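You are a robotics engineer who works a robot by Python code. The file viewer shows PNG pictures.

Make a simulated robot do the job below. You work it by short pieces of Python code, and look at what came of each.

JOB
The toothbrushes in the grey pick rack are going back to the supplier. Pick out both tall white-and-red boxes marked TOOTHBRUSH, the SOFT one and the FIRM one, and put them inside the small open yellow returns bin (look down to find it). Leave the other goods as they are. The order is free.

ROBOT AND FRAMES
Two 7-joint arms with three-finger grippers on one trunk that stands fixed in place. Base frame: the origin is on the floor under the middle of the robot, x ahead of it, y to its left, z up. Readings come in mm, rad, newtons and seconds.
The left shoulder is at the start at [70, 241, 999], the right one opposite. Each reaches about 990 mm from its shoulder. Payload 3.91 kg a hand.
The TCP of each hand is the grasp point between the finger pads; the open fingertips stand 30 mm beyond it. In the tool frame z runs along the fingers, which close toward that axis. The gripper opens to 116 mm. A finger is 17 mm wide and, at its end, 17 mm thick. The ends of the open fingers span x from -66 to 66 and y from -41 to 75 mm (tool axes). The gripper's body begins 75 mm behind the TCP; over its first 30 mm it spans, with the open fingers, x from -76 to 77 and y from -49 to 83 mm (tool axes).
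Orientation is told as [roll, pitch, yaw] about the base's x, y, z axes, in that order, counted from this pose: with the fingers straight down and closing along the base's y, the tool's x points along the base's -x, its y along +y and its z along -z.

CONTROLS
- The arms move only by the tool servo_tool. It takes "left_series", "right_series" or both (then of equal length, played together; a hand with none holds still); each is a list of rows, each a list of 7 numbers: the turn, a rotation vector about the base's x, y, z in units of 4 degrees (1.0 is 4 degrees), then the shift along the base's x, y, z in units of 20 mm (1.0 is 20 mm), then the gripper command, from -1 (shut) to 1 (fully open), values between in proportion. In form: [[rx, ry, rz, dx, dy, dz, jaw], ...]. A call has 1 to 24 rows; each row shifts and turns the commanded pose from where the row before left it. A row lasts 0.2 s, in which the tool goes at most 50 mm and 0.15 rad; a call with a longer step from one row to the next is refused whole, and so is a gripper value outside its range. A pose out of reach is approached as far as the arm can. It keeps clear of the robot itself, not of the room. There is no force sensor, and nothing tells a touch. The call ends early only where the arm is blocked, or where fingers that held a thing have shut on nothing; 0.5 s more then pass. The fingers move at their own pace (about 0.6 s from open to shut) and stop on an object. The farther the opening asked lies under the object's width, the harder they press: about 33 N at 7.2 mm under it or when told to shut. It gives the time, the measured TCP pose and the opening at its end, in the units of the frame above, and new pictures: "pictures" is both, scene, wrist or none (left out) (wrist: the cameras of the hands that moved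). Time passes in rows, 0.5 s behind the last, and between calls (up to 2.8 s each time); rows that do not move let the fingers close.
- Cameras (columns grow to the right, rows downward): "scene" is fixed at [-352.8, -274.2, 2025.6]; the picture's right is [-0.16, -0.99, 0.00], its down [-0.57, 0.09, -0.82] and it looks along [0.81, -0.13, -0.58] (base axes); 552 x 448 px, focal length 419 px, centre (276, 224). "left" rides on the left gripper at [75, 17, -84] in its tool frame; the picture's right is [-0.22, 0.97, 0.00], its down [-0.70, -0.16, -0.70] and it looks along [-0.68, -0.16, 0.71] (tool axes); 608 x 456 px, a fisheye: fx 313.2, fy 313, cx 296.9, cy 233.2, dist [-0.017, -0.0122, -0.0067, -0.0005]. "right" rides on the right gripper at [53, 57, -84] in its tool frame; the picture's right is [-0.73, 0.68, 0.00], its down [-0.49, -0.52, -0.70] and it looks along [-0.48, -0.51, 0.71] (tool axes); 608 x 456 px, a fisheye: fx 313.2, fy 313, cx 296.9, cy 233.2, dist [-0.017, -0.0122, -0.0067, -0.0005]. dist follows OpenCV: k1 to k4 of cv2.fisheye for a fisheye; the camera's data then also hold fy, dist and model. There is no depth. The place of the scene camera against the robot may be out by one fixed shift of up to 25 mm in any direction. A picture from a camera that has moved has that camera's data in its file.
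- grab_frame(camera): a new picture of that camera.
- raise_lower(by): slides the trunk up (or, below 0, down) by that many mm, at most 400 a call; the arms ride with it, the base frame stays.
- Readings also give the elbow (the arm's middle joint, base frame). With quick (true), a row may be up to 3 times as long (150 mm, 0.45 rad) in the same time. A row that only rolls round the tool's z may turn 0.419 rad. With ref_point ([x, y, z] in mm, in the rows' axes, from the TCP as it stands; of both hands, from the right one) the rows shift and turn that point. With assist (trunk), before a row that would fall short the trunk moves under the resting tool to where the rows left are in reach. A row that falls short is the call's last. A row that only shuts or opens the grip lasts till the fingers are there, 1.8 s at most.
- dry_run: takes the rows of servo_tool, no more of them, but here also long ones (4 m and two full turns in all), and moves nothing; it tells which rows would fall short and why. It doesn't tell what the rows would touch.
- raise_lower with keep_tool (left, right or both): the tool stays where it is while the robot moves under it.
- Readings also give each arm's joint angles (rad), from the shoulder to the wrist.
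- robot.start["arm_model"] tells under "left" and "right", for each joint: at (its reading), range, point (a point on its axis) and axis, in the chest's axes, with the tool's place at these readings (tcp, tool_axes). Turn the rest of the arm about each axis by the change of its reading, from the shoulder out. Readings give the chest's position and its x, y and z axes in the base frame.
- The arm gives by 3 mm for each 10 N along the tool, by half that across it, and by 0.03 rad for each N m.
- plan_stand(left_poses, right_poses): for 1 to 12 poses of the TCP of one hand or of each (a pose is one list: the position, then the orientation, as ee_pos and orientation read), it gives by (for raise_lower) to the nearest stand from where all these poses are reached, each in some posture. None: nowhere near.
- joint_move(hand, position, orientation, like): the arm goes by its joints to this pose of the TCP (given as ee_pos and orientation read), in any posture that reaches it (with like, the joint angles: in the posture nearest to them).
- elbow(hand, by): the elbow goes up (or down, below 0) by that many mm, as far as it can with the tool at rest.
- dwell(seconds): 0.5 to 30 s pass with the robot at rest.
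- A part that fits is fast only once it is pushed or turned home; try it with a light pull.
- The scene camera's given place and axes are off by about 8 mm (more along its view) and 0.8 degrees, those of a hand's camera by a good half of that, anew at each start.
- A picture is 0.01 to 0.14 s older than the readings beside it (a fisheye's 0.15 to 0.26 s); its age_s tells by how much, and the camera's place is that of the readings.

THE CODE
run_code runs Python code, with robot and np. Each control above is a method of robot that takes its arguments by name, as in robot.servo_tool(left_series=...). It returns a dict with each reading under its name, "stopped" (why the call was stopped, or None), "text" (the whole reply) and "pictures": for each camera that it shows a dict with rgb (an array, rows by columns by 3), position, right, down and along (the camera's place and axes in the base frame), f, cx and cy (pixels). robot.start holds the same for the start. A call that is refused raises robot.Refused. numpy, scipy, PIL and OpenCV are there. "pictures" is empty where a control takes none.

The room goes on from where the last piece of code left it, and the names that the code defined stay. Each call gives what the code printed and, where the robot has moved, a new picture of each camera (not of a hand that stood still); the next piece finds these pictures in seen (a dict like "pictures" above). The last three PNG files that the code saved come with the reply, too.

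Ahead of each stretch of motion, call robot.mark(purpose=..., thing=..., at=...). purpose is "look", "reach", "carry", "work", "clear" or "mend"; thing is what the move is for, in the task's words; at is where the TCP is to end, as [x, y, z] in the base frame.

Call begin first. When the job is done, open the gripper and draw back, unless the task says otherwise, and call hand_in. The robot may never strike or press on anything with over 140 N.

Request:
begin()

```text
The code runs in /workdir/runs/start0.
t: 0.0
left_ee_pos: [615.2, 240.6, 1281.1]
left_orientation: [0.0, 0.0, 0.0]
left_width: 115.8
left_joint angles: [2.649, 0.089, 0.26, 0.648, 0.942, -2.717, 1.258]
left_elbow: [269.0, 265.0, 1308.4]
right_ee_pos: [614.2, -241.3, 1282.7]
right_orientation: [0.002, 0.001, 0.001]
right_width: 116.0
right_joint angles: [2.602, 0.187, 0.583, 0.642, 1.361, 2.855, 2.053]
right_elbow: [282.8, -291.6, 1300.4]
trunk travel left (down, up): [-536.0, 304.0]
chest position: [3.6, -0.1, 998.2]
chest axes: [[1.0, 0.0, -0.0041], [0.0, 1.0, 0.0001], [0.0041, -0.0001, 1.0]]
at 0 s; pictures: scene, right, left
```

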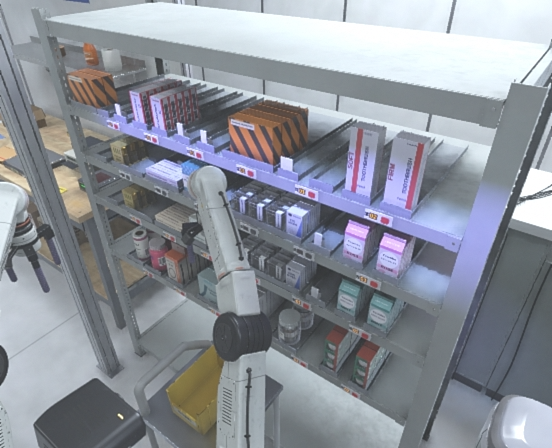

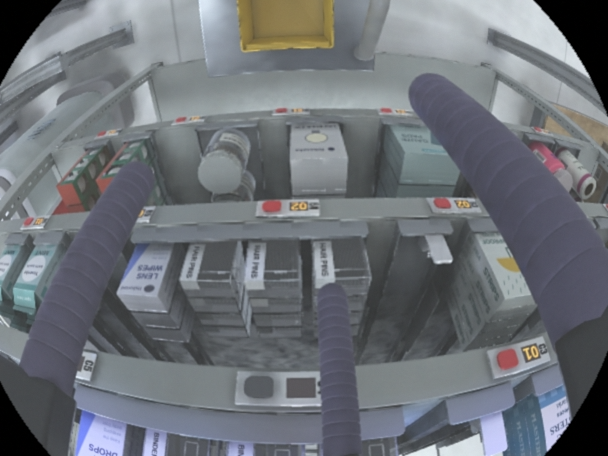

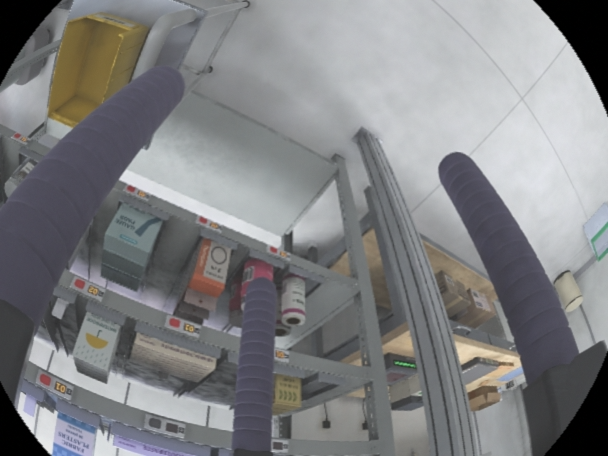

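```python
from PIL import Image
import cv2
S=robot.start
print(S.keys())
for k,v in S['pictures'].items():
    print(k,{a:b for a,b in v.items() if a!='rgb'})
print(S['arm_model'])
def save(im,name,box=None,s=3):
    I=Image.fromarray(im)
    if box: I=I.crop(box)
    I=I.resize((int(I.width*s),int(I.height*s)),Image.BICUBIC); I.save(name)
sc=S['pictures']['scene']
save(sc['rgb'],'a.png',None,2.5)
save(sc['rgb'],'b.png',(320,100,480,250),7)
save(S['pictures']['right']['rgb'],'c.png',None,2)
```

```text
dict_keys(['stopped', 'text', 't', 'left_ee_pos', 'left_orientation', 'left_width', 'left_joint angles', 'left_elbow', 'right_ee_pos', 'right_orientation', 'right_width', 'right_joint angles', 'right_elbow', 'trunk travel left (down, up)', 'chest position', 'chest axes', 'pictures', 'arm_model'])
scene {'position': array([-352.8, -274.2, 2025.6]), 'right': array([-0.16  , -0.9871,  0.    ]), 'down': array([-0.5683,  0.0921, -0.8176]), 'along': array([ 0.8071, -0.1308, -0.5757]), 'f': 418.7, 'cx': 276.0, 'cy': 224.0, 'age_s': 0.097}
right {'position': array([ 562.1, -184.2, 1364.7]), 'right': array([ 0.7331,  0.6802, -0.0021]), 'down': array([ 0.4882, -0.5241,  0.6977]), 'along': array([ 0.4735, -0.5125, -0.7163]), 'f': 313.2, 'cx': 296.9, 'cy': 233.2, 'fy': 313.0, 'dist': array([-0.017 , -0.0122, -0.0067, -0.0005]), 'model': 'fisheye', 'age_s': 0.207}
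left {'position': array([ 539.9,  257.7, 1364.3]), 'right': array([2.228e-01, 9.749e-01, 1.000e-04]), 'down': array([ 0.6965, -0.1591,  0.6996]), 'along': array([ 0.6821, -0.1558, -0.7145]), 'f': 313.2, 'cx': 296.9, 'cy': 233.2, 'fy': 313.0, 'dist': array([-0.017 , -0.0122, -0.0067, -0.0005]), 'model': 'fisheye', 'age_s': 0.219}
{'left': {'at': [2.64993, 0.08901, 0.26058, 0.64822, 0.94265, -2.71765, 1.25803], 'range': [[-1.15192, 2.96706], [-0.40143, 2.56563], [-2.56563, 2.56563], [0.03491, 2.51327], [-2.86234, 2.86234], [-2.86234, 2.86234], [-3.00197, 3.00197]], 'point': [[65.9, 165.2, 0.6], [65.9, 241.1, 0.6], [117.7, 251.0, 98.3], [266.8, 265.6, 312.2], [365.0, 263.5, 395.7], [602.0, 241.3, 512.4], [602.4, 241.3, 457.4]], 'axis': [[0.0, -1.0, 0.0001], [-0.8834, 0.0, 0.4685], [-0.4667, -0.0889, -0.8799], [0.1874, 0.9624, -0.1966], [-0.8939, 0.0841, -0.4404], [-0.8278, -0.2667, 0.4935], [-0.008, -0.0002, 1.0]], 'slides': [False, False, False, False, False, False, False], 'tcp': [603.8, 241.3, 287.4], 'tool_axes': [[-1.0, -0.0003, -0.008], [-0.0003, 1.0, 0.0002], [0.008, 0.0002, -1.0]]}, 'right': {'at': [2.60281, 0.18623, 0.58311, 0.64158, 1.36083, 2.85588, 2.05198], 'range': [[-1.15192, 2.96706], [-0.40143, 2.56563], [-2.56563, 2.56563], [0.03491, 2.51327], [-2.86234, 2.86234], [-2.86234, 2.86234], [-3.00197, 3.00197]], 'point': [[65.9, -165.0, 0.7], [65.9, -240.9, 0.7], [121.5, -261.5, 94.6], [276.3, -291.8, 302.6], [373.6, -287.6, 387.2], [602.1, -241.1, 513.2], [602.5, -241.1, 458.2]], 'axis': [[0.0, -1.0, 0.0001], [0.8604, 0.0, -0.5096], [0.5008, -0.1852, 0.8455], [-0.395, 0.8203, 0.4136], [0.8621, 0.1755, 0.4754], [0.7713, 0.4007, -0.4945], [0.0069, 0.0009, -1.0]], 'slides': [False, False, False, False, False, False, False], 'tcp': [603.7, -240.9, 288.2], 'tool_axes':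 [[-1.0, 0.0006, -0.0069], [0.0006, 1.0, 0.0009], [0.0069, 0.0009, -1.0]]}}
at 0 s; pictures: a.png, b.png, c.png
```

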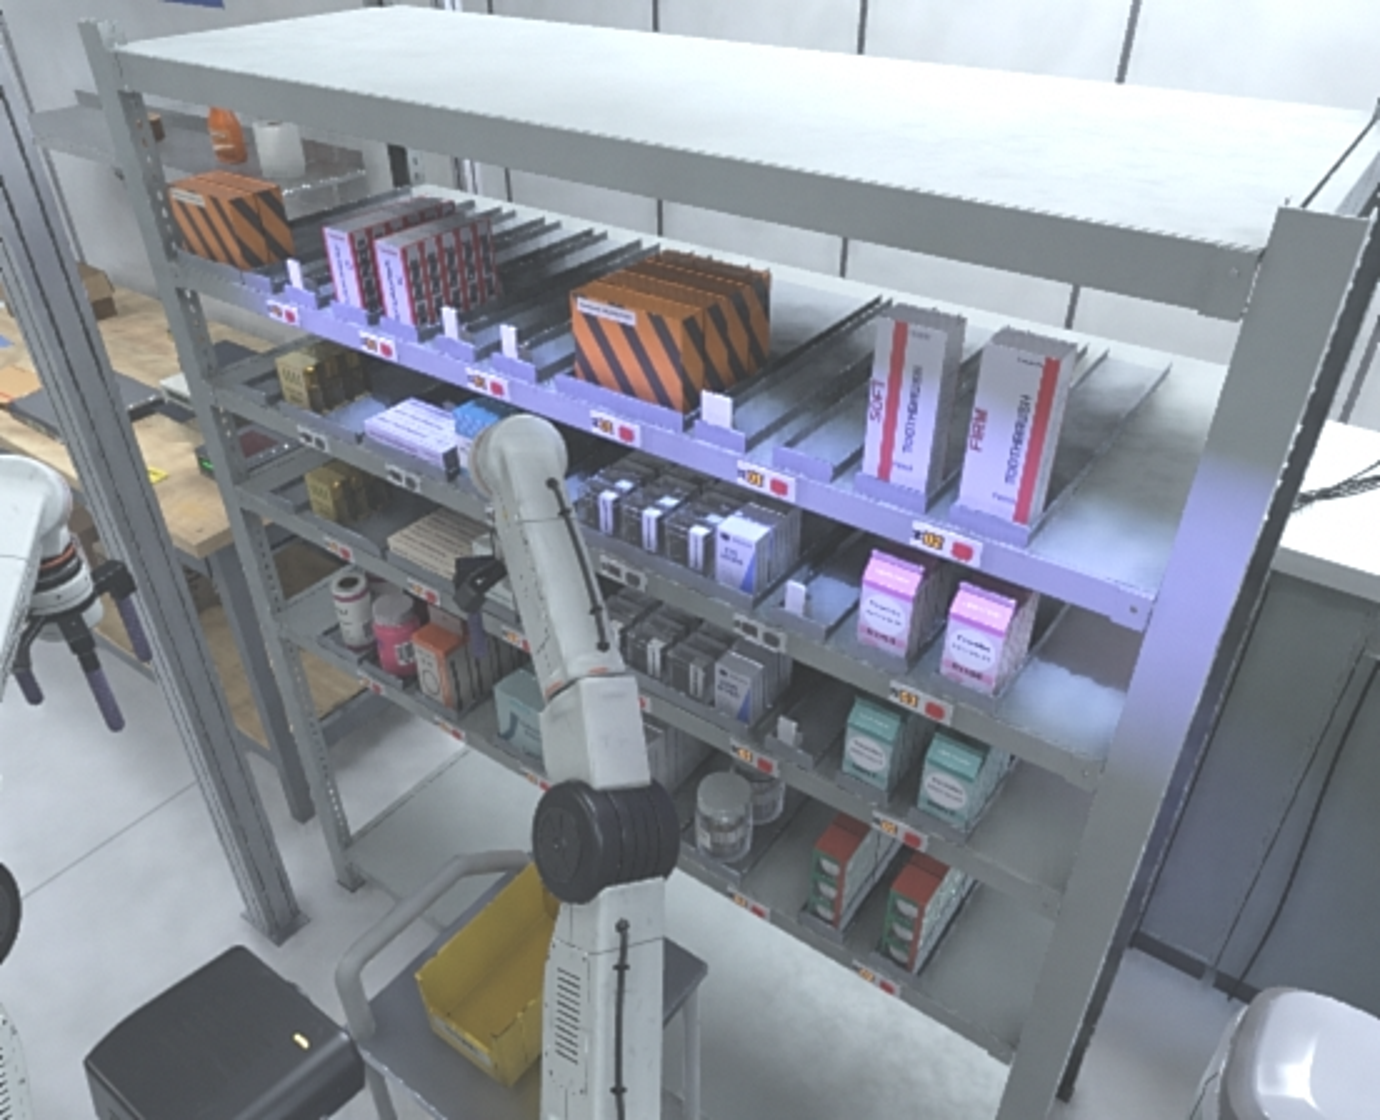

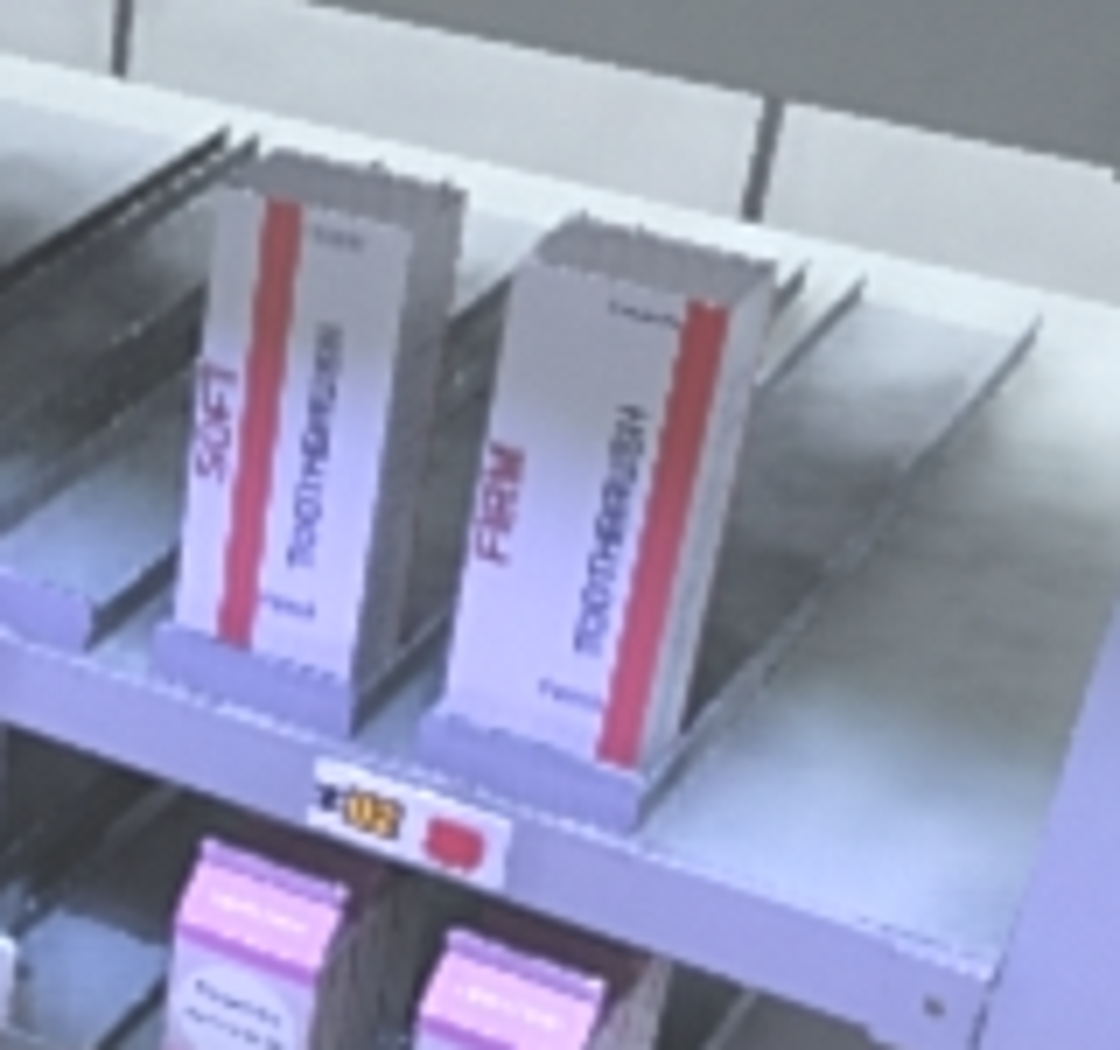

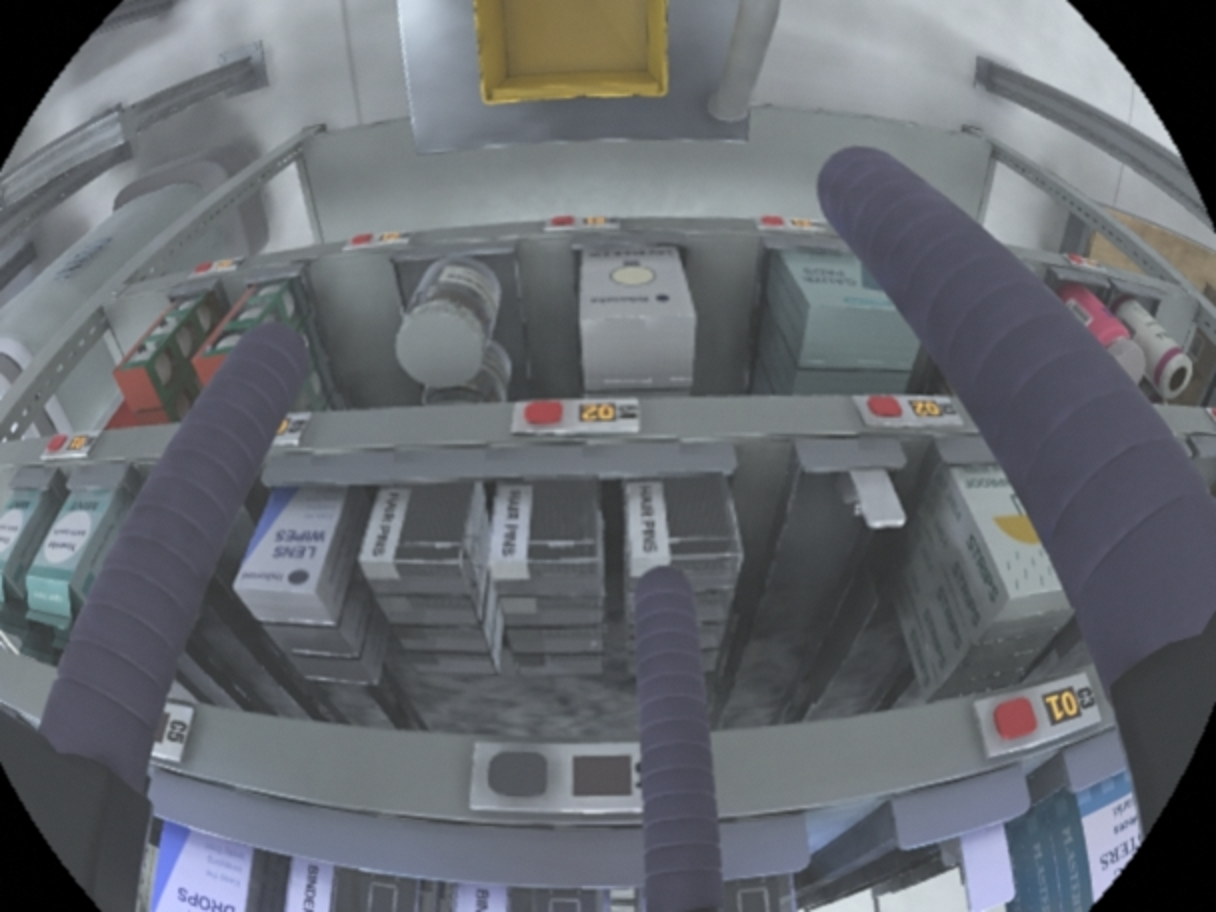

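```python
from scipy.spatial.transform import Rotation as Rot
np.set_printoptions(precision=3,suppress=True)
def ray(c,u,v):
    if c.get('model')=='fisheye':
        K=np.array([[c['f'],0,c['cx']],[0,c['fy'],c['cy']],[0,0,1.]])
        x=(u-c['cx'])/c['f']; y=(v-c['cy'])/c['fy']; td=np.hypot(x,y); t=td; k=c['dist']
        for _ in range(30):
            t=td/(1+k[0]*t**2+k[1]*t**4+k[2]*t**6+k[3]*t**8)
        d=np.array([x/td*np.sin(t),y/td*np.sin(t),np.cos(t)])
    else:
        d=np.array([(u-c['cx'])/c['f'],(v-c['cy'])/c['f'],1])
    w=d[0]*np.array(c['right'])+d[1]*np.array(c['down'])+d[2]*np.array(c['along'])
    return np.array(c['position'],float),w/np.linalg.norm(w)
def proj(c,P):
    q=np.array(P,float)-c['position']; x,y,z=q@c['right'],q@c['down'],q@c['along']
    if c.get('model')=='fisheye':
        r=np.hypot(x,y); t=np.arctan2(r,z); k=c['dist']; td=t*(1+k[0]*t**2+k[1]*t**4+k[2]*t**6+k[3]*t**8)
        return np.array([c['cx']+c['f']*td*x/r,c['cy']+c['fy']*td*y/r])
    return np.array([c['cx']+c['f']*x/z,c['cy']+c['f']*y/z])
def tri(*obs):
    A=np.zeros((3,3));b=np.zeros(3);R=[ray(*o) for o in obs]
    for o,d in R:
        M=np.eye(3)-np.outer(d,d);A+=M;b+=M@o
    P=np.linalg.solve(A,b)
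    return P,[round(float(np.linalg.norm(np.cross(P-o,d))),1) for o,d in R]
def onplane(c,u,v,n,d0):
    o,d=ray(c,u,v); n=np.array(n,float); return o+d*(d0-o@n)/(d@n)
def grid(im,name,box,s,step=10,gamma=1):
    x0,y0,x1,y1=box
    a=im[y0:y1,x0:x1]
    if gamma!=1: a=(255*(a/255.)**gamma).astype(np.uint8)
    I=cv2.resize(a,None,fx=s,fy=s,interpolation=cv2.INTER_CUBIC)
    for x in range((x0+step-1)//step*step,x1,step):
        X=int((x-x0+.5)*s); cv2.line(I,(X,0),(X,8),(255,255,0),1); cv2.putText(I,str(x),(X-12,20),0,.4,(255,255,0),1)
        for y in range((y0+step-1)//step*step,y1,step):
            cv2.circle(I,(X,int((y-y0+.5)*s)),1,(0,255,0),-1)
    for y in range((y0+step-1)//step*step,y1,step):
        Y=int((y-y0+.5)*s); cv2.line(I,(0,Y),(8,Y),(255,255,0),1); cv2.putText(I,str(y),(10,Y+4),0,.4,(255,255,0),1)
    Image.fromarray(I).save(name)
R0=S['pictures']['right'];L0=S['pictures']['left']
def s25(x,y): return (sc,x/2.5-.5,y/2.5-.5)
def r2(x,y): return (R0,x/2-.5,y/2-.5)
for a,b in [((887,985),(203,267)),((760,910),(360,240)),((543,783),(772,221)),((378,688),(1075,260)),((912,838),(55,444)),((722,790),(440,346))]:
    print(tri(s25(*a),r2(*b)))
grid(sc['rgb'],'a.png',(120,320,300,448),7)
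grid(L0['rgb'],'b.png',(20,0,260,200),5)
grid(R0['rgb'],'c.png',(180,0,420,130),5)
```

```text
(array([ 397.019, -658.475,  790.458]), [6.0, 6.0])
(array([ 543.33 , -521.321,  779.681]), [5.5, 5.5])
(array([ 858.391, -228.151,  748.079]), [2.7, 2.7])
(array([1159.917,   69.669,  742.845]), [13.8, 13.8])
(array([ 395.749, -654.768, 1086.778]), [9.4, 9.4])
(array([ 657.723, -486.257,  909.237]), [6.9, 6.9])
at 0 s; pictures: a.png, b.png, c.png
```

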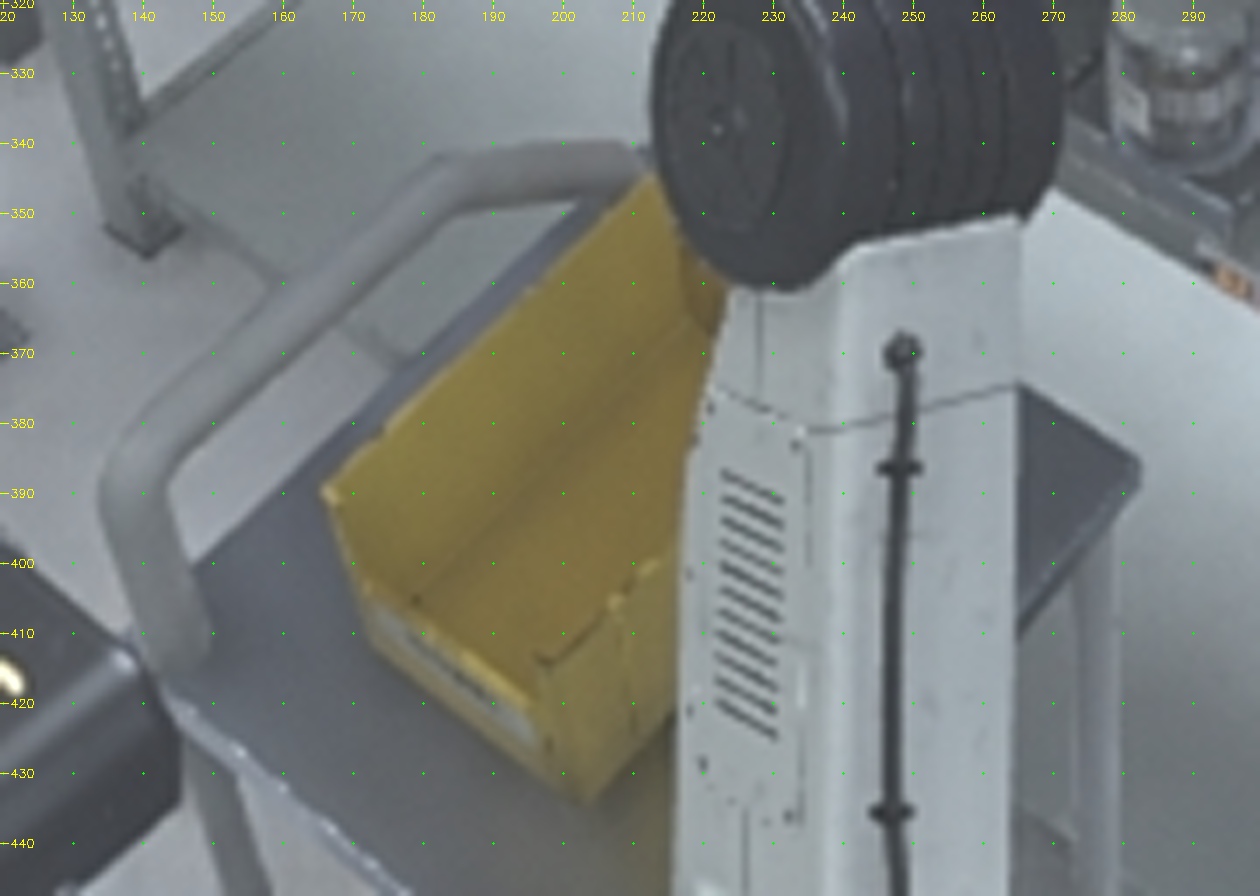

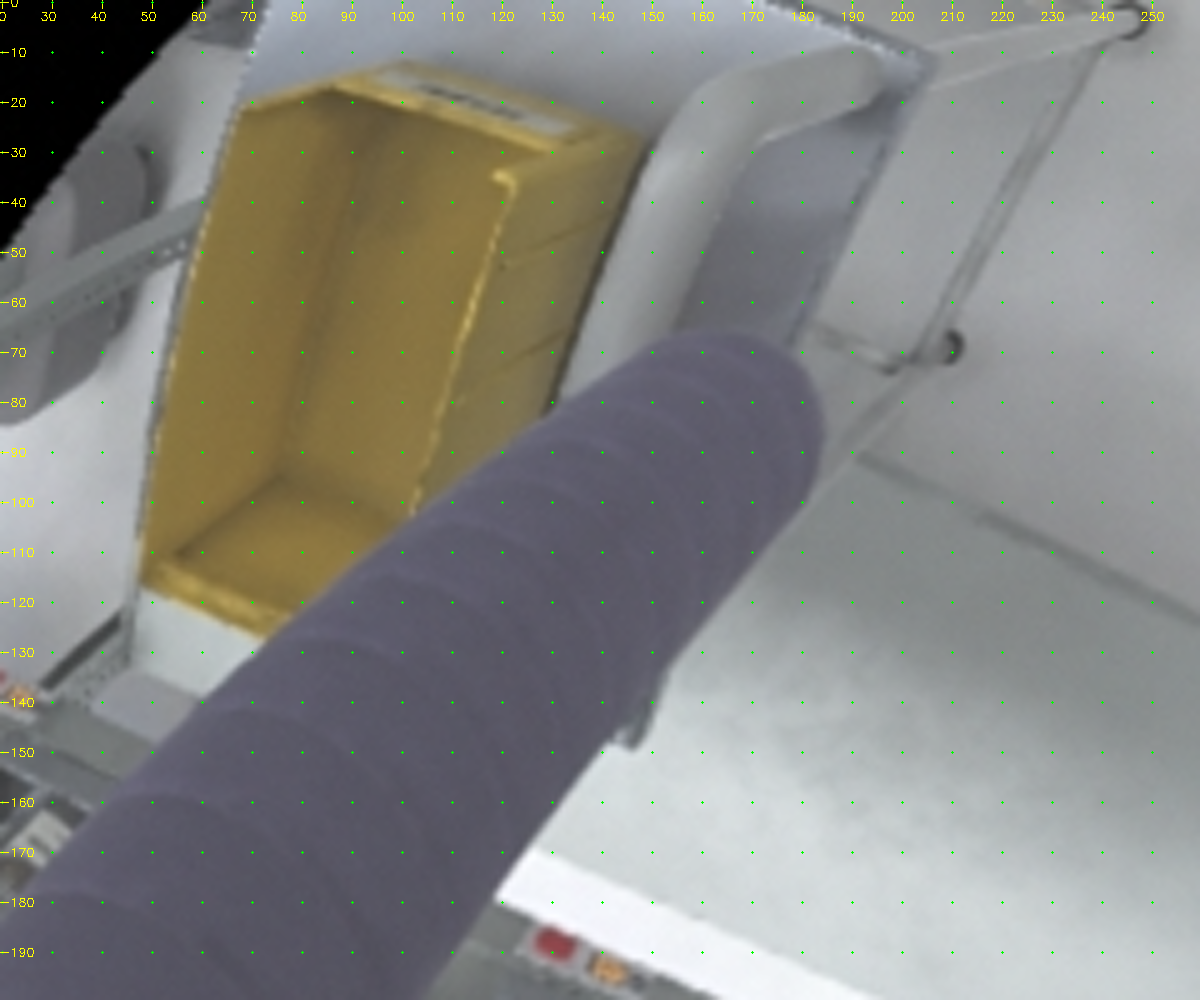

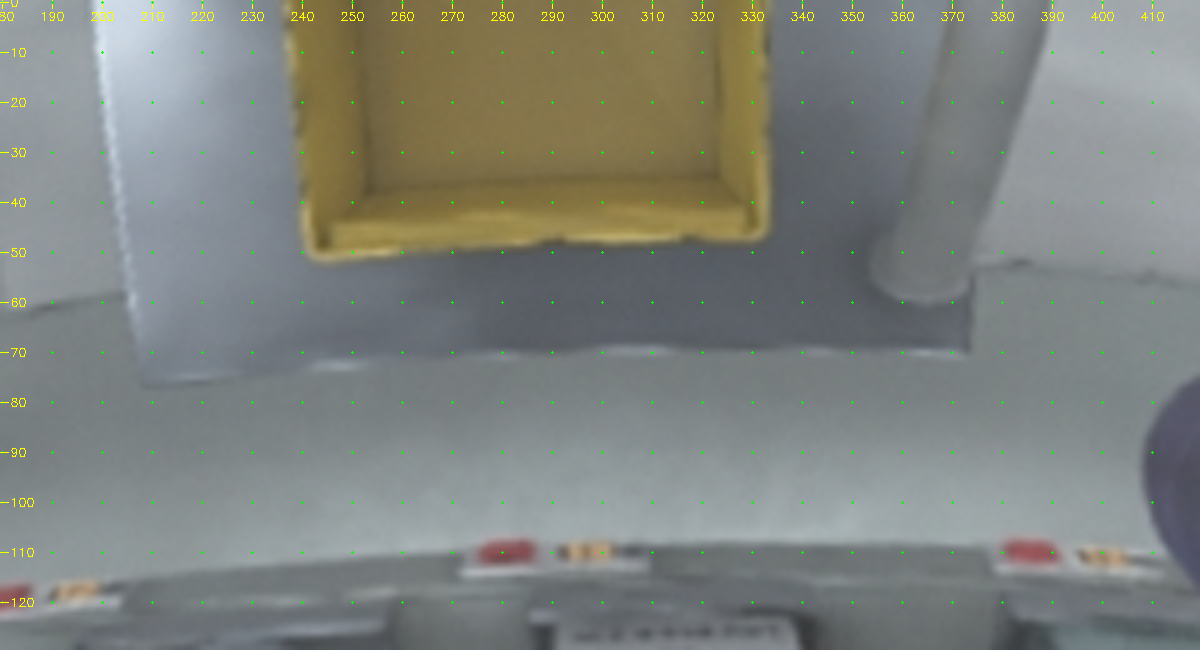

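```python
pts={'binFLt':[(sc,166.5,389.7),(L0,120.5,35.3)],
'binFRt':[(sc,197,413.5),(L0,68,22)],
'binRRt':[(L0,47.5,115.5),(R0,242,51.5)],
'binRLt':[(sc,213,344.5),(R0,333,47.5)],
'binFRb':[(sc,203.5,434.5),(L0,100,12)],
'binFLb':[(sc,172,411.5),(L0,149,27)],
'binRRin':[(L0,76,95),(R0,253,38)],
'cartRR':[(sc,282.5,385.5),(R0,208,77)]}
for k,v in pts.items(): print(k,tri(*v))
def reds(c,thr=45):
    a=c['rgb'].astype(int); m=((a[...,0]-a[...,1]>thr)&(a[...,0]-a[...,2]>thr*.6)&(abs(a[...,1]-a[...,2])<25)).astype(np.uint8)
    n,l,st,ce=cv2.connectedComponentsWithStats(m)
    return [(round(ce[i][0],1),round(ce[i][1],1),int(st[i][4])) for i in range(1,n) if st[i][4]>=4]
for c in (sc,R0,L0): print([tuple(float(x) for x in r) for r in reds(c,35)])
grid(sc['rgb'],'a.png',(70,160,280,370),6)
grid(sc['rgb'],'b.png',(240,180,450,420),5)
grid(L0['rgb'],'c.png',(0,120,420,456),3,20)
```

```text
binFLt (array([492.665, -57.902, 815.907]), [6.7, 6.7])
binFRt (array([ 393.212, -156.594,  822.873]), [9.5, 9.5])
binRRt (array([ 562.013, -317.615,  835.218]), [1.2, 1.2])
binRLt (array([ 678.033, -210.564,  774.737]), [4.7, 4.7])
binFRb (array([ 395.127, -161.739,  691.271]), [6.6, 6.6])
binFLb (array([497.113, -57.931, 685.013]), [8.1, 8.1])
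binRRin (array([ 562.427, -309.827,  719.635]), [3.6, 3.6])
cartRR (array([ 535.442, -446.713,  678.482]), [5.8, 5.8])
[(84.2, 45.2, 5.0), (92.7, 52.7, 54.0), (89.3, 73.8, 197.0), (70.8, 84.4, 5.0), (97.5, 92.1, 19.0), (76.2, 93.9, 12.0), (239.7, 118.5, 16.0), (237.5, 141.4, 148.0), (264.5, 146.2, 169.0), (258.4, 126.0, 5.0), (251.4, 145.1, 168.0), (358.7, 141.5, 103.0), (270.0, 135.2, 12.0), (285.9, 139.6, 23.0), (276.8, 142.0, 5.0), (417.8, 158.8, 167.0), (277.1, 146.8, 10.0), (231.5, 149.0, 4.0), (171.8, 238.6, 5.0), (162.6, 256.4, 238.0), (373.3, 283.9, 28.0), (305.5, 305.6, 13.0), (364.3, 335.6, 20.0), (333.4, 338.4, 34.0), (366.1, 353.7, 118.0), (302.8, 364.2, 5.0), (354.5, 394.5, 6.0)]
[(280.8, 110.0, 26.0), (385.8, 109.9, 34.0), (180.0, 119.3, 27.0), (537.6, 128.9, 9.0), (101.3, 133.4, 18.0), (549.5, 158.7, 310.0), (102.9, 183.3, 110.0), (66.9, 198.5, 416.0), (441.9, 202.6, 137.0), (271.3, 205.9, 189.0), (27.9, 221.0, 42.0), (507.1, 358.9, 341.0)]
[(17.0, 135.3, 18.0), (130.6, 188.5, 37.0), (202.5, 219.9, 35.0), (204.9, 278.6, 650.0), (273.2, 249.4, 30.0), (262.4, 270.3, 263.0), (248.0, 264.5, 4.0), (79.3, 283.4, 73.0), (243.6, 288.2, 51.0), (294.5, 310.0, 4.0), (174.2, 322.4, 81.0), (44.9, 379.4, 93.0)]
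at 0 s; pictures: a.png, b.png, c.png
```

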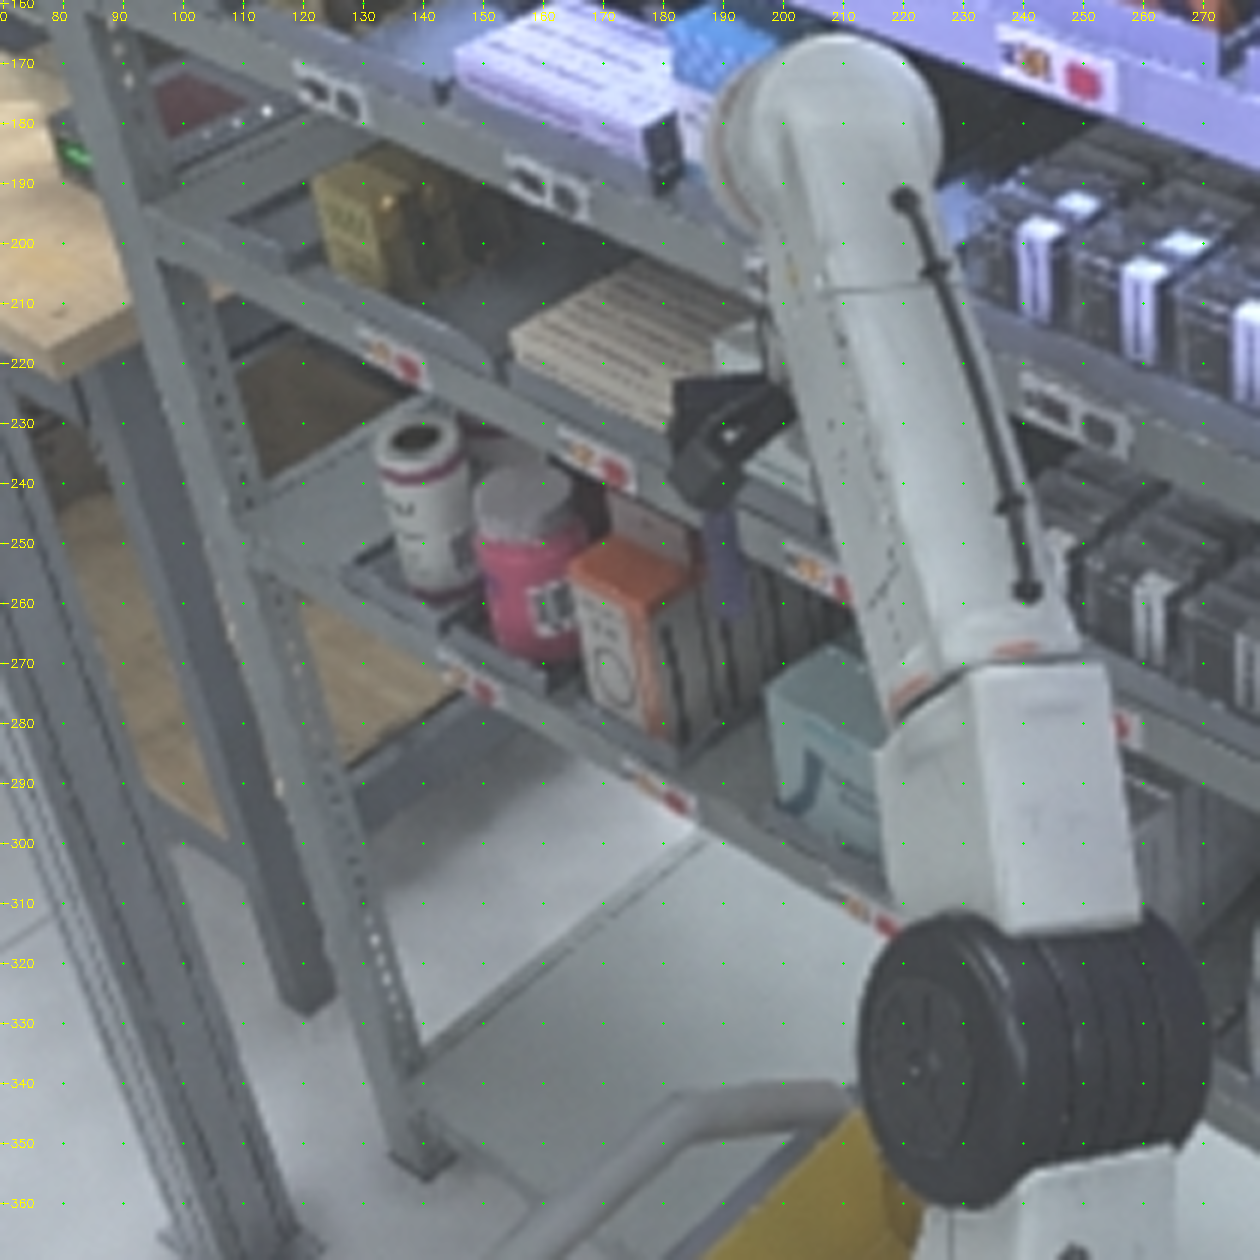

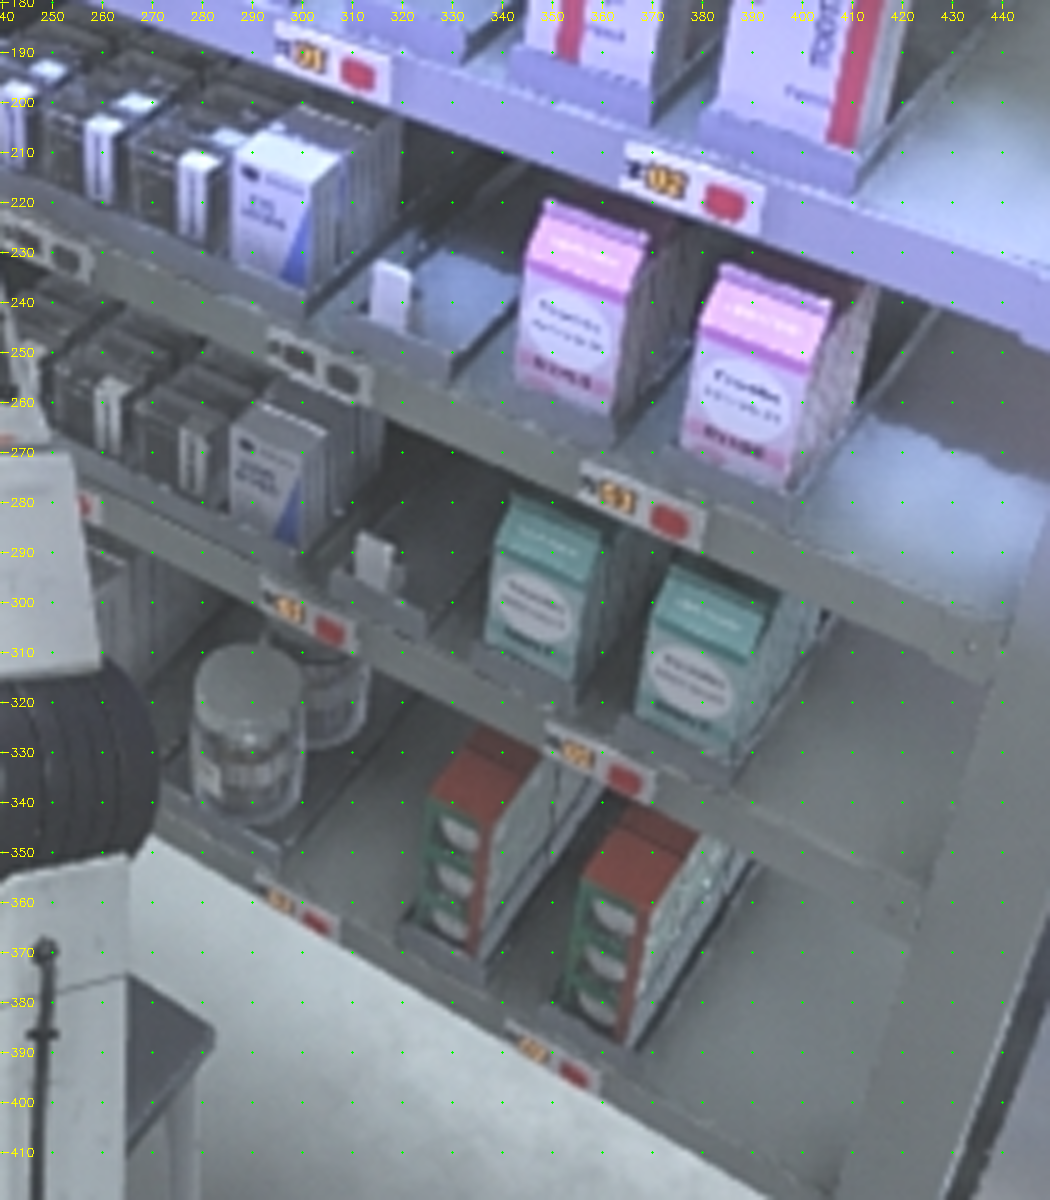

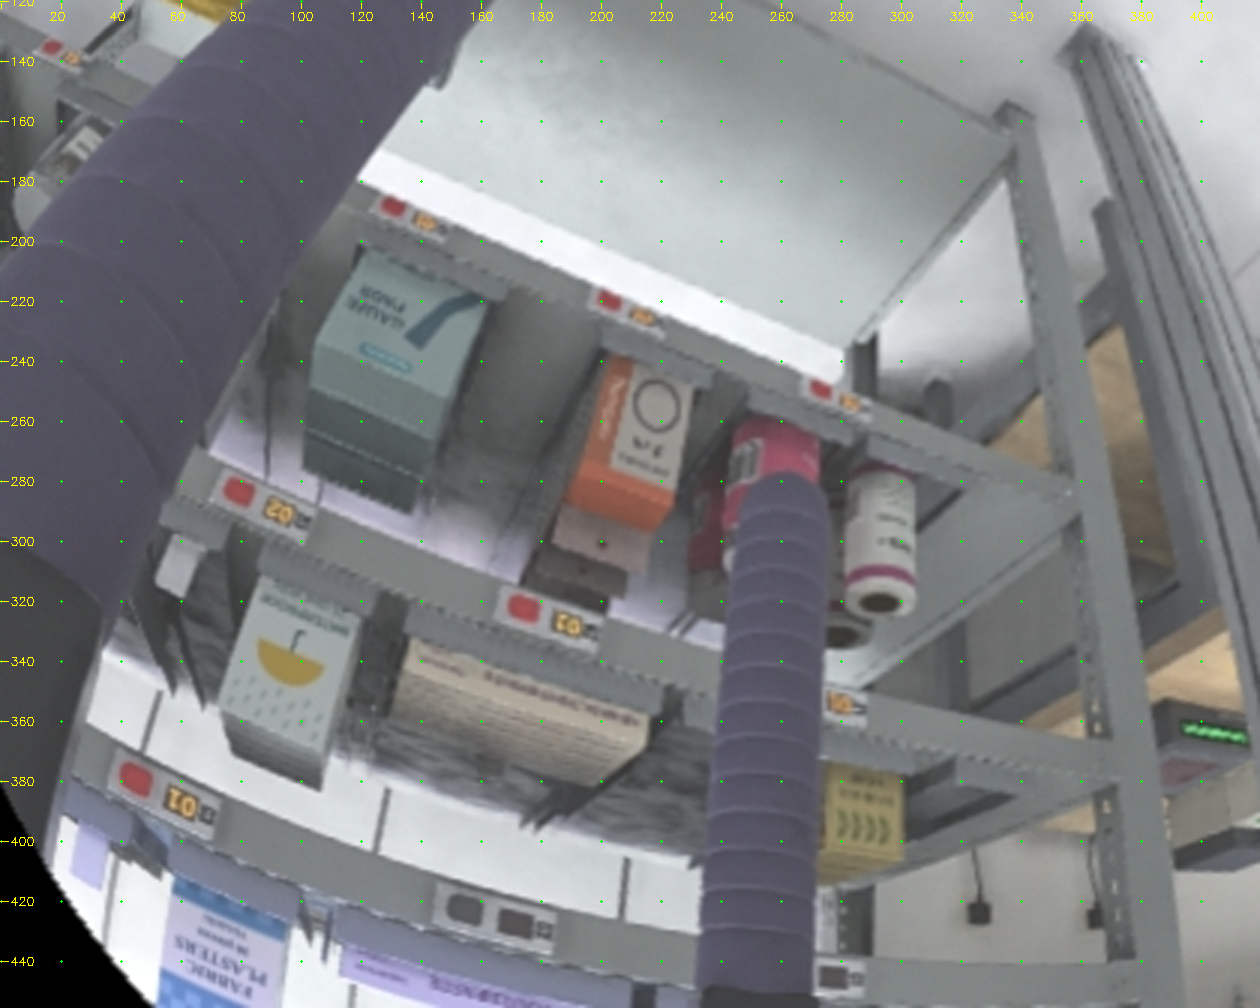

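```python
from scipy.optimize import least_squares
obs={'s':{(0,0):(150.2,274.8),(0,1):(182,293),(0,2):(217.3,314),(0,4):(302.8,364.2),(0,5):(354.5,394.5),(1,0):(137.5,221),(1,1):(171.8,238.3),(1,4):(305.5,305.6),(1,5):(364.3,335.6),(2,0):(127.5,176.7),(2,1):(164,192.8),(2,3):(253.2,231.3),(2,4):(308.3,255.5),(2,5):(373.3,283.9),(3,3):(250,172.8),(3,4):(311.2,194.3),(3,5):(384.5,220),(3,0):(116.7,125.8),(3,1):(154.3,139.6),(3,2):(199.2,155)},
'r':{(0,0):(537.6,128.9),(0,2):(385.8,109.9),(0,3):(280.8,110),(0,4):(180,119.3),(0,5):(101.3,133.4),(1,2):(441.9,202.6),(1,3):(271.3,205.9),(1,5):(27.9,221),(2,2):(507.1,358.9),(2,3):(258.3,386.5)},
'l':{(0,0):(273.2,249.4),(0,1):(202.5,219.9),(0,2):(130.6,188.5),(0,4):(17,135.3),(1,1):(174.2,322.4),(1,2):(79.3,283.4),(2,2):(44.9,379.4),(2,1):(154.7,422.5)}}
cams={'s':sc,'r':R0,'l':L0}
def corr(c,p):
    A=np.array([c['right'],c['down'],c['along']]).T
    B=A@Rot.from_rotvec(np.radians(p[3:6])).as_matrix()
    d=dict(c); d['position']=np.array(c['position'])+A@p[:3]; d['right'],d['down'],d['along']=B.T
    return d
ex={'binFLt':[('s',166.5,389.7),('l',120.5,35.3)],'binFRt':[('s',197,413.5),('l',68,22)],'binRRt':[('l',47.5,115.5),('r',242,51.5)],'binFRb':[('s',203.5,434.5),('l',100,12)],'binFLb':[('s',172,411.5),('l',149,27)],'binRRin':[('l',76,95),('r',253,38)],'cartRR':[('s',282.5,385.5),('r',208,77)]}
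def res(x):
    yaw,px,py,sp=x[:4]; zs=x[4:8]; u=np.array([np.cos(yaw),np.sin(yaw),0]); r=[];C={}
    for i,k in enumerate('srl'):
        p=x[8+6*i:14+6*i]; c=corr(cams[k],p); C[k]=c
        for (ro,co),uv in obs[k].items():
            r+=list((proj(c,np.array([px,py,zs[ro]])+u*sp*(5-co))-uv)/.5)
        r+=list(p[:3]/(12 if k=='s' else 3))+list(p[3:]/(.5 if k=='s' else .3))
    for j,(k,v) in enumerate(ex.items()):
        for cn,a,b in v: r+=list((proj(C[cn],x[26+3*j:29+3*j])-(a,b))/1.5)
    return np.array(r)
x0=np.r_[.75,397,-658,215,780,1050,1200,1400,np.zeros(18),np.concatenate([tri(*[(cams[a],b,c) for a,b,c in v])[0] for v in ex.values()])]
f=least_squares(res,x0); X=f.x
sd=np.sqrt(np.diag(np.linalg.inv(f.jac.T@f.jac)))
print(np.degrees(X[0]),X[:8],sd[:8]);print(X[8:26].reshape(3,6));print(np.abs(f.fun).max(),np.sqrt((f.fun**2).mean()))
U=np.array([np.cos(X[0]),np.sin(X[0]),0]);N=np.array([U[1],-U[0],0]);Z=np.array([0,0,1.]);O=np.array([X[1],X[2],0])
def rk(P): q=np.array(P)-O; return np.array([q@N,q@U,q[2]])
def bs(n,u,z): return O+N*n+U*u+Z*z
for j,k in enumerate(ex): print(k,X[26+3*j:29+3*j],rk(X[26+3*j:29+3*j]))
SC=corr(sc,X[8:14]); pR=X[14:20]; pL=X[20:26]
print('tcp',rk(S['right_ee_pos']),'shoulder',rk([70,-241,999]))
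grid(sc['rgb'],'a.png',(335,112,445,225),10)
```

```text
44.9939264082345 [   0.785  408.634 -643.253  199.198  809.662 1095.752 1295.142 1494.17 ] [0.003 3.183 5.311 1.498 5.118 3.257 2.416 2.561]
[[ -5.208 -14.986  -1.735   0.482  -0.221   0.04 ]
 [ -0.085  -0.514   0.475   0.191   0.359   0.168]
 [ -0.303  -0.34   -0.152  -0.002  -0.112   0.151]]
1.372181962370263 0.39645698681857267
binFLt [498.153 -46.752 844.655] [-358.542  485.051  844.655]
binFRt [ 402.374 -145.011  846.891] [-356.774  347.846  846.891]
binRRt [ 561.896 -312.706  839.011] [-125.396  342.091  839.011]
binFRb [ 403.746 -149.517  719.213] [-352.617  345.63   719.213]
binFLb [502.249 -47.707 718.853] [-354.97   487.273  718.853]
binRRin [ 561.65  -304.235  725.805] [-131.56   347.906  725.805]
cartRR [ 540.769 -431.701  717.17 ] [-56.182 243.017 717.17 ]
tcp [-138.912  429.566 1282.7  ] shoulder [-523.891   44.929  999.   ]
at 0 s; pictures: a.png
```

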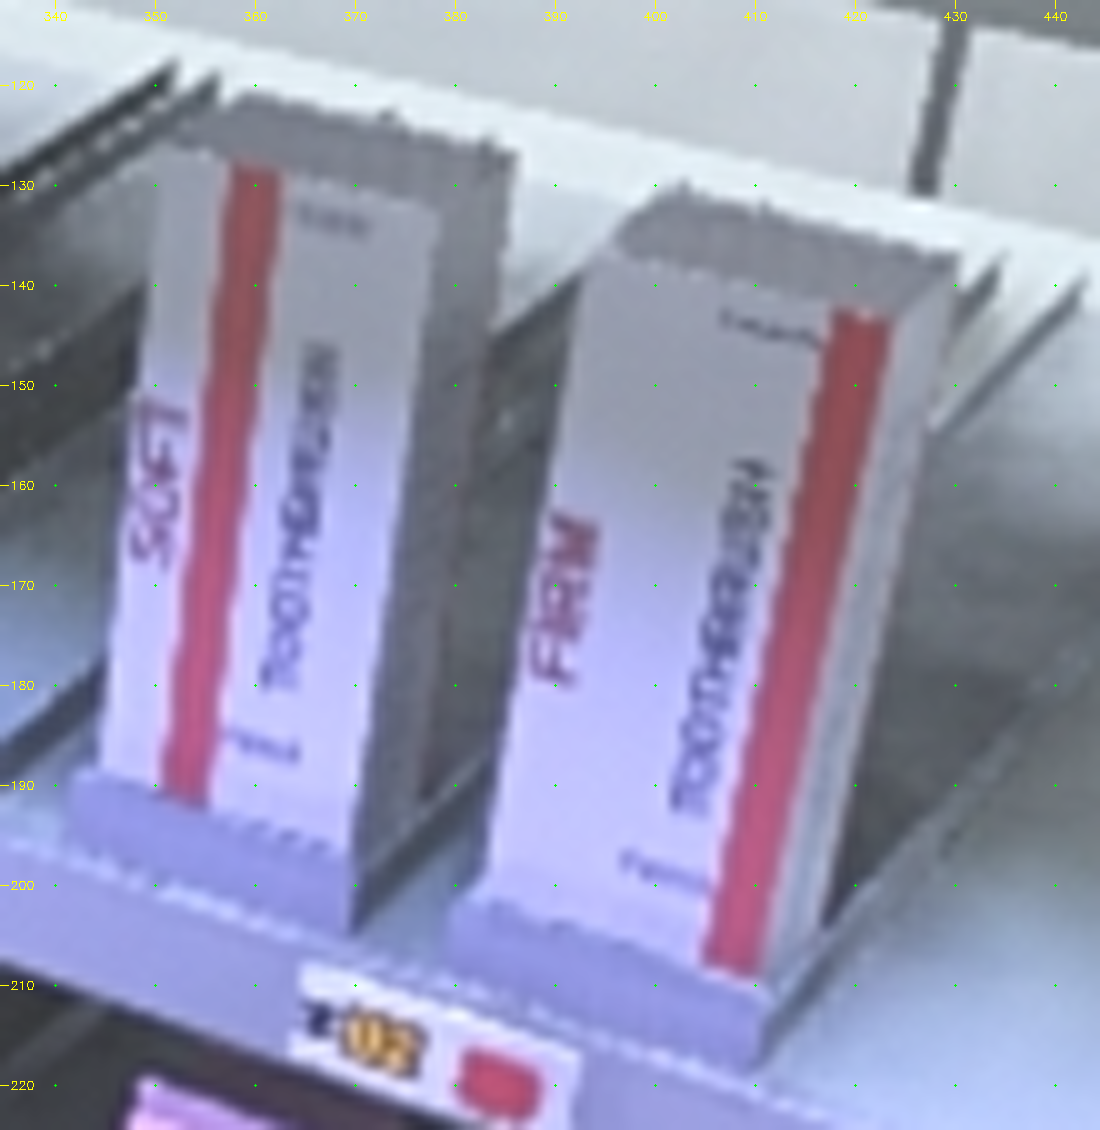

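```python
def onN(c,u,v,n): return rk(onplane(c,u,v,N,O@N+n))
def onZ(c,u,v,z): return rk(onplane(c,u,v,Z,z))
P={'S_TL':(350.5,125.8),'S_TR':(378.5,132.3),'S_BL':(344.3,188.5),'S_BR':(369.7,196.5),'F_TL':(393.5,136.3),'F_TR':(423.7,143.7),'F_BL':(383,200.5),'F_BR':(410.5,209.5),'lipS_TL':(341.5,189),'lipS_BR':(369.7,205),'lipF_TL':(379.5,201.5),'lipF_BR':(410.3,218.5),'lipF_TR':(411.5,210.5)}
for n in (10,25):
    print(n)
    for k,v in P.items(): print(k,onN(SC,*v,n))
print('beam top',onN(SC,350,200.5,5),onN(SC,410,221.5,5))
for nm,p in {'top beam lower':(1000,272),'top beam upper':(1000,213),'top beam lower R':(1243,318),'post left':(1200,450),'post right':(1300,450),'beam low':(1140,628),'beam up':(1150,598),'orange TR':(680,325),'pusher':(717,395)}.items(): print(nm,onN(SC,p[0]/2.5-.5,p[1]/2.5-.5,5))
zt=onN(SC,378.5,132.3,20)[2]
print(onZ(SC,386,127,zt),onZ(SC,358.5,120.7,zt),onZ(SC,430.3,137.3,zt),onZ(SC,401.5,130.5,zt))
grid(sc['rgb'],'a.png',(110,60,230,150),10)
```

```text
10
S_TL [  10.     115.167 1692.914]
S_TR [  10.      49.043 1693.635]
S_BL [  10.     114.495 1535.077]
S_BR [  10.      47.948 1535.911]
F_TL [  10.      15.32  1692.903]
F_TR [  10.     -48.76  1692.844]
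F_BL [  10.      14.869 1536.808]
F_BR [  10.     -50.429 1536.776]
lipS_TL [  10.     121.742 1531.263]
lipS_BR [  10.      44.93  1513.663]
lipF_TL [  10.      22.685 1531.317]
lipF_BR [  10.     -54.17  1514.219]
lipF_TR [  10.     -53.033 1535.122]
25
S_TL [  25.     122.314 1686.48 ]
S_TR [  25.      54.959 1687.215]
S_BL [  25.     121.629 1525.708]
S_BR [  25.      53.845 1526.558]
F_TL [  25.      20.61  1686.469]
F_TR [  25.     -44.662 1686.409]
F_BL [  25.      20.15  1527.471]
F_BR [  25.     -46.362 1527.439]
lipS_TL [  25.     129.011 1521.823]
lipS_BR [  25.      50.77  1503.895]
lipF_TL [  25.      28.112 1521.878]
lipF_BR [  25.     -50.173 1504.462]
lipF_TR [  25.     -49.014 1525.753]
beam top [   5.      93.91  1511.079] [   5.     -56.258 1509.679]
top beam lower [   5.      10.865 1754.66 ]
top beam upper [   5.     18.65 1799.59]
top beam lower R [   5.    -169.237 1757.881]
post left [   5.    -167.933 1651.627]
post right [   5.    -232.042 1672.007]
beam low [   5.    -164.253 1476.434]
beam up [   5.    -164.853 1508.964]
orange TR [   5.     327.717 1636.196]
pusher [   5.     281.615 1572.097]
[  57.411   52.298 1689.355] [  56.52   118.785 1689.355] [  57.947  -46.28  1689.355] [  58.16    16.841 1689.355]
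at 0 s; pictures: a.png
```

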